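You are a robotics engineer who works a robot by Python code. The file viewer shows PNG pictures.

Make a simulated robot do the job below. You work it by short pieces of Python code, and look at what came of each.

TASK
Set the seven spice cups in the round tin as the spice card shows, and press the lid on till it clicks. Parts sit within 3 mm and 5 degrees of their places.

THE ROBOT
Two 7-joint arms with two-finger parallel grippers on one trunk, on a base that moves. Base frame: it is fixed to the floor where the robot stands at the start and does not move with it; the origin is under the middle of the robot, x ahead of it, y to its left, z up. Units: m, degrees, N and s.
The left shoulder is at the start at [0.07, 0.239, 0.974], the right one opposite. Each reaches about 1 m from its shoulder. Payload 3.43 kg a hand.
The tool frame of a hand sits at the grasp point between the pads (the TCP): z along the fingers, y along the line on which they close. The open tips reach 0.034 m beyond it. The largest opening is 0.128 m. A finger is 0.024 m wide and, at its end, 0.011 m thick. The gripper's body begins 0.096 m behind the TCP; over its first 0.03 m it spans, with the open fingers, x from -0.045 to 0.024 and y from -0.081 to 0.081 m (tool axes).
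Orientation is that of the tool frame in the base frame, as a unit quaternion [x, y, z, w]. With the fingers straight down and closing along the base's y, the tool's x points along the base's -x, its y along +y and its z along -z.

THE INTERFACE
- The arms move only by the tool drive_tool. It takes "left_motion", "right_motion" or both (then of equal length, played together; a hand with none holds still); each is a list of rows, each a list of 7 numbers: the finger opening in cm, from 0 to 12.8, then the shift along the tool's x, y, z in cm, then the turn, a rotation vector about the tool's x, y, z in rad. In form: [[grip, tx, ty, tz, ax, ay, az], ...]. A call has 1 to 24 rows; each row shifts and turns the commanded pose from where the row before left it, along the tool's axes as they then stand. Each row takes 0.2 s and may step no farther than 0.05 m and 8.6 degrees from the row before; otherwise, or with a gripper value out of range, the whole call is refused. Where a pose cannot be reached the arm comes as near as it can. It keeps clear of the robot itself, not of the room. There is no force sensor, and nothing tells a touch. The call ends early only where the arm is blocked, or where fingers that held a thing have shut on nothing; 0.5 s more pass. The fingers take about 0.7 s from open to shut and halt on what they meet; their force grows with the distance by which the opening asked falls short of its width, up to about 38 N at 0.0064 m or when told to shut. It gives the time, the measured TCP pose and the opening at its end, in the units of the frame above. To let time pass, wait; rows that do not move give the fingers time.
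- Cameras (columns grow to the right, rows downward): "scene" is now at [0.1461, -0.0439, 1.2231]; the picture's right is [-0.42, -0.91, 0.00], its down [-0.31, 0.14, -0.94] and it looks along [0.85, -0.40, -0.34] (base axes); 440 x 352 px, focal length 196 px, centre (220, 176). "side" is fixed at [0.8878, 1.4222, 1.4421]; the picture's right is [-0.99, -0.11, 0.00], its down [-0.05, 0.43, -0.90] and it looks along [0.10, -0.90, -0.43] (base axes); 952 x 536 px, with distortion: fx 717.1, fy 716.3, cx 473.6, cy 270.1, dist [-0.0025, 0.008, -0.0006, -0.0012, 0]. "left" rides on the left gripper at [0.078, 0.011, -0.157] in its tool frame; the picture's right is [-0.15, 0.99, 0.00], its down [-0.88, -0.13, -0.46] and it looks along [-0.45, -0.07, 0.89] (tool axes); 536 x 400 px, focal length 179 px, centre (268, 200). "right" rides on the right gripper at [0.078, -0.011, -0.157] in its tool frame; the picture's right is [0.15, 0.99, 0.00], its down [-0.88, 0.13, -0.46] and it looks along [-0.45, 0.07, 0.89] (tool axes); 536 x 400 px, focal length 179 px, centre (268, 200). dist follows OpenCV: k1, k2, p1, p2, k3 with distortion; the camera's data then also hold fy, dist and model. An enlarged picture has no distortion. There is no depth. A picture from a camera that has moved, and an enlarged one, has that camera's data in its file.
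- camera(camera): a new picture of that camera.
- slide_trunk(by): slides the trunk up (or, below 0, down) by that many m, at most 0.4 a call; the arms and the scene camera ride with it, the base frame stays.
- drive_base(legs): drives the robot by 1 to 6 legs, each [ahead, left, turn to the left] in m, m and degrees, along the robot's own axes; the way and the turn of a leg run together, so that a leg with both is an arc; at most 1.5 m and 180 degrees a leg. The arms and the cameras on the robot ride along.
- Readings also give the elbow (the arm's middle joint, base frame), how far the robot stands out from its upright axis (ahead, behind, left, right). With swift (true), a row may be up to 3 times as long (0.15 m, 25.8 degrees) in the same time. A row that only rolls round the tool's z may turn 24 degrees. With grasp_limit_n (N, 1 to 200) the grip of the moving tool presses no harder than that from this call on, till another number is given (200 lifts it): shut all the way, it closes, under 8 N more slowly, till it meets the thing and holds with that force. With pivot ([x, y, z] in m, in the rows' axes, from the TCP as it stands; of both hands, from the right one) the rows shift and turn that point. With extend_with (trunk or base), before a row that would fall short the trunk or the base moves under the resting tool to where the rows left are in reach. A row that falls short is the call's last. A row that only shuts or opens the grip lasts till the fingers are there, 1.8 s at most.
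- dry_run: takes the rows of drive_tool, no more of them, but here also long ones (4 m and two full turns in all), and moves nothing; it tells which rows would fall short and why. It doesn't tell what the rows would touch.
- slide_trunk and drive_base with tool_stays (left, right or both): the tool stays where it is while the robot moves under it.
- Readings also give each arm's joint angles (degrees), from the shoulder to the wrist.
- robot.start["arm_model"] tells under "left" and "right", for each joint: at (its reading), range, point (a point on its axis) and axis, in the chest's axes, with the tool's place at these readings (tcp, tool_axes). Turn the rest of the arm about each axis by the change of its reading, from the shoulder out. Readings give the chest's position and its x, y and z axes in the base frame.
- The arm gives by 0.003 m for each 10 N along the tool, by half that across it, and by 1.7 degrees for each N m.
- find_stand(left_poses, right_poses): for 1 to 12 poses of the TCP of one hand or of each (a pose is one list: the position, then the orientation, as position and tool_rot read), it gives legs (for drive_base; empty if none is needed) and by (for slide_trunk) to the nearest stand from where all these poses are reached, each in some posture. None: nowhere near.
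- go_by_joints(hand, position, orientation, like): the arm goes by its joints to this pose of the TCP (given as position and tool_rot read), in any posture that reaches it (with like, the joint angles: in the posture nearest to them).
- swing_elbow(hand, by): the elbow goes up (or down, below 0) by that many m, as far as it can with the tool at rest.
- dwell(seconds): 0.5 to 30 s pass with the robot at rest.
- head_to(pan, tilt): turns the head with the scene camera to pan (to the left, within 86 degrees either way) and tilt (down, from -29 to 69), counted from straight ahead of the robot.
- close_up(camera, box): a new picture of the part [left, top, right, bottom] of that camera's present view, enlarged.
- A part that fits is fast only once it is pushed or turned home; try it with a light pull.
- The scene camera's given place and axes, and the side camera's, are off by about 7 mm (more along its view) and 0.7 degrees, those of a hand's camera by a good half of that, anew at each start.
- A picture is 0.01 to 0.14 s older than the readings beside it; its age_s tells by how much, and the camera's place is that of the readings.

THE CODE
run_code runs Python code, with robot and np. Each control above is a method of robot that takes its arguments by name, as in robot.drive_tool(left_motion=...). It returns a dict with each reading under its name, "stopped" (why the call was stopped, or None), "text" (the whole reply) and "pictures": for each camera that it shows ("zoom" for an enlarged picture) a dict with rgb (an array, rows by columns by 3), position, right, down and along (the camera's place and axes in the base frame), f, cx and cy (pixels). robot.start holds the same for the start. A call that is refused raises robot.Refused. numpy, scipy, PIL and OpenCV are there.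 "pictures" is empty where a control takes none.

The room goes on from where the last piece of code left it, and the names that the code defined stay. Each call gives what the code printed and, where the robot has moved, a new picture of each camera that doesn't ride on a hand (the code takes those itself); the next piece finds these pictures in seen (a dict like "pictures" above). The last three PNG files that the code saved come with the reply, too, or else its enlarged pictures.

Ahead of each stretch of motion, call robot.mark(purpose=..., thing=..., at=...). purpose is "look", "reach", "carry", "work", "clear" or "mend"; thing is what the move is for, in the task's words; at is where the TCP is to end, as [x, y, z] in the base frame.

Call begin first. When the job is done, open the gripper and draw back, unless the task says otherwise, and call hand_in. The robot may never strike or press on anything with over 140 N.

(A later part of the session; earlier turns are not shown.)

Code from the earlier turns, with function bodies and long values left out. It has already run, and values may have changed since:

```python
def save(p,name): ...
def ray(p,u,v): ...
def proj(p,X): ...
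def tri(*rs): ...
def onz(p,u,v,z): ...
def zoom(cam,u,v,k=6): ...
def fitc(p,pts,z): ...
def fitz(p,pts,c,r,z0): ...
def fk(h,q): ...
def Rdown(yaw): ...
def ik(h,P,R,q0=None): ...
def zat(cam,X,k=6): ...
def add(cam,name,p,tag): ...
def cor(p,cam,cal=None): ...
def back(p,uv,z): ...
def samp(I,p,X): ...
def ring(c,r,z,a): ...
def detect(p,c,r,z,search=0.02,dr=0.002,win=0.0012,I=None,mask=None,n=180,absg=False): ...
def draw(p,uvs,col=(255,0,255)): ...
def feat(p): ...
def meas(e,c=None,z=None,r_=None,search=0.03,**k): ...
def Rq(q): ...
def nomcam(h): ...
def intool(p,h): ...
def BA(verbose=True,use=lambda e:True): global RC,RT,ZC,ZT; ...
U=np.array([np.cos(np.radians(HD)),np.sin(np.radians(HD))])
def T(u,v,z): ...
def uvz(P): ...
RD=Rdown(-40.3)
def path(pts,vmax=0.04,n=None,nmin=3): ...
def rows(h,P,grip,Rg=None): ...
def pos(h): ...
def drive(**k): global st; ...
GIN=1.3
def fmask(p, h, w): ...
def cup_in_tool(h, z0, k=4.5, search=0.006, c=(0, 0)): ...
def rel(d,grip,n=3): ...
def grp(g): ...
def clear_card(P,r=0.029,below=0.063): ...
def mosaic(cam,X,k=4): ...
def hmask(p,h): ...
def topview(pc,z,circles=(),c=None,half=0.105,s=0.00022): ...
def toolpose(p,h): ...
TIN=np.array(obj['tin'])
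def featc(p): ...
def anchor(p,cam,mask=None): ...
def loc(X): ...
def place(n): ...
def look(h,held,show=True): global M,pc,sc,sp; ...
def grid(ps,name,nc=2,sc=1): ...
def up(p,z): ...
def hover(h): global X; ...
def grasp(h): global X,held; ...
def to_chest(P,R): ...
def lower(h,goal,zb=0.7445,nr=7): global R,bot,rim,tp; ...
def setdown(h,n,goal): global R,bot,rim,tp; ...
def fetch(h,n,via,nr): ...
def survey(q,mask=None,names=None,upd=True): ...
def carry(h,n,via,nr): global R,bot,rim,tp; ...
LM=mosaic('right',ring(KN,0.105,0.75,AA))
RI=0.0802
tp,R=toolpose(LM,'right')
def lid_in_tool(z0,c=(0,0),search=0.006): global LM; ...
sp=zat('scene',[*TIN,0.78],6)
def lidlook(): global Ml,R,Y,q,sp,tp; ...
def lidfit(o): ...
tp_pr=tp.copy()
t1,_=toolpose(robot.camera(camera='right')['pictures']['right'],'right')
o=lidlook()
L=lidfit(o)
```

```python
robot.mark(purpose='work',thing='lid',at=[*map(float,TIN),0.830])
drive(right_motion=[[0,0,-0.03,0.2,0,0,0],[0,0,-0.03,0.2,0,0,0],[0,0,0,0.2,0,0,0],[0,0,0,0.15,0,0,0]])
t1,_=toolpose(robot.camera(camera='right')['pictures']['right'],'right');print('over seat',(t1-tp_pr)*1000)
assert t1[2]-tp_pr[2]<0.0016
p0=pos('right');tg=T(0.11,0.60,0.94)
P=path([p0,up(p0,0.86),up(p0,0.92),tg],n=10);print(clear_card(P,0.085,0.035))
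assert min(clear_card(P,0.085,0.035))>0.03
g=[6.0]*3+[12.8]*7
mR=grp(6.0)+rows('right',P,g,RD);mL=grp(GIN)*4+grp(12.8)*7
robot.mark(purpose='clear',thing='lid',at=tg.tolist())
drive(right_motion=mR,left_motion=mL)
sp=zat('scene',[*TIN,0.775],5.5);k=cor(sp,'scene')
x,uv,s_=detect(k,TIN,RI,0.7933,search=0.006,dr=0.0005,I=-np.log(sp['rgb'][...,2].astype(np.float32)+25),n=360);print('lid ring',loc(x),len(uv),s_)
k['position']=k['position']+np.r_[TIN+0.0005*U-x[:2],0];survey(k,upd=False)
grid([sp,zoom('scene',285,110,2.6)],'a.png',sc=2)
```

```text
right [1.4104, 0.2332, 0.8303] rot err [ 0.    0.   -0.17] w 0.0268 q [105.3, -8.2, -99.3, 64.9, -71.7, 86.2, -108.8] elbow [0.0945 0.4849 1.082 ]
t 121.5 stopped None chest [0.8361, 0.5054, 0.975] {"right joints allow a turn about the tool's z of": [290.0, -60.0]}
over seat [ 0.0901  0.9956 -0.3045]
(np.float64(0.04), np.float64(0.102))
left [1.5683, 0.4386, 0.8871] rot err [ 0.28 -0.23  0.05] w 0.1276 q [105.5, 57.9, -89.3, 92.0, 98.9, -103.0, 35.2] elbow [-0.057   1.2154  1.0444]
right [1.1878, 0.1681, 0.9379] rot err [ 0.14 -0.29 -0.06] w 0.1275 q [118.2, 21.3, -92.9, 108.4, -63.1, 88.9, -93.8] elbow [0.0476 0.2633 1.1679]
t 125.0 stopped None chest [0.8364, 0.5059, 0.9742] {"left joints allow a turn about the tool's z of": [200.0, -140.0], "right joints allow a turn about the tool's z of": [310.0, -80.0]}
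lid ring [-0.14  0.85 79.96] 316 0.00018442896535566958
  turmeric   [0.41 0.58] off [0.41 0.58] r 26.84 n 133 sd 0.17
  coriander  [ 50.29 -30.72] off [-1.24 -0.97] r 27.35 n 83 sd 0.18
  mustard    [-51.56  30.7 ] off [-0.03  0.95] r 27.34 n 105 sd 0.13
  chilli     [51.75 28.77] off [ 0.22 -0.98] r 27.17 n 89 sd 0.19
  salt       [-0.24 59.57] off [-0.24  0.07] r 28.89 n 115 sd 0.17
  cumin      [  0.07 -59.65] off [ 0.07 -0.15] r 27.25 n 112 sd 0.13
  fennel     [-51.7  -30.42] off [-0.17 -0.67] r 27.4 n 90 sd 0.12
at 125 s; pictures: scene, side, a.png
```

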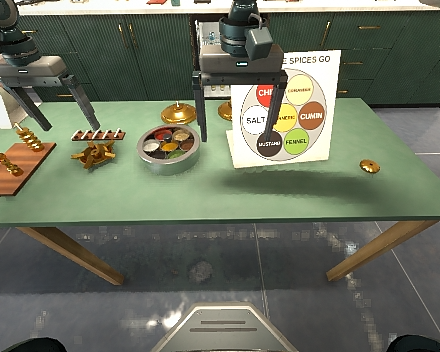

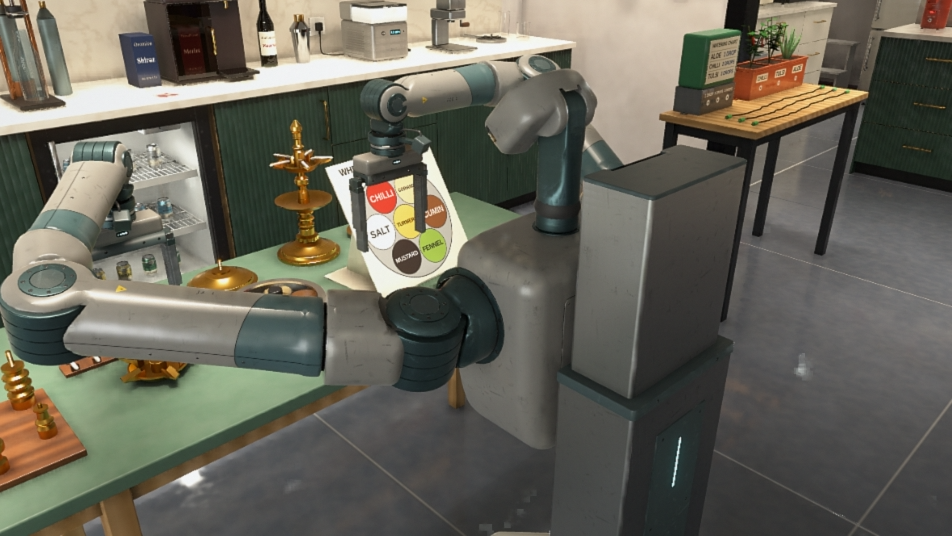

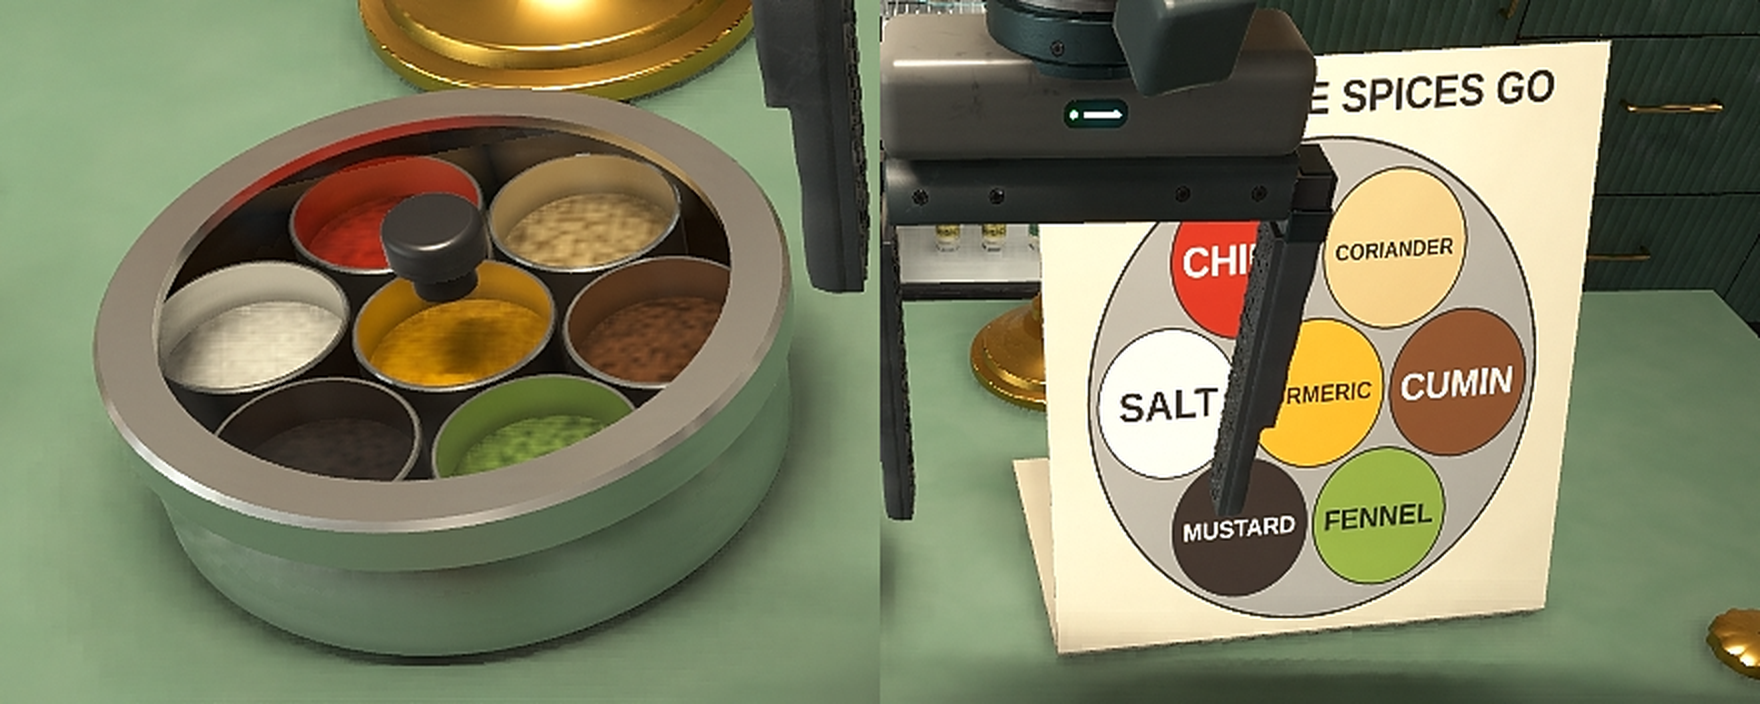

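Request:
hand_in()

```text
Handed in.
```

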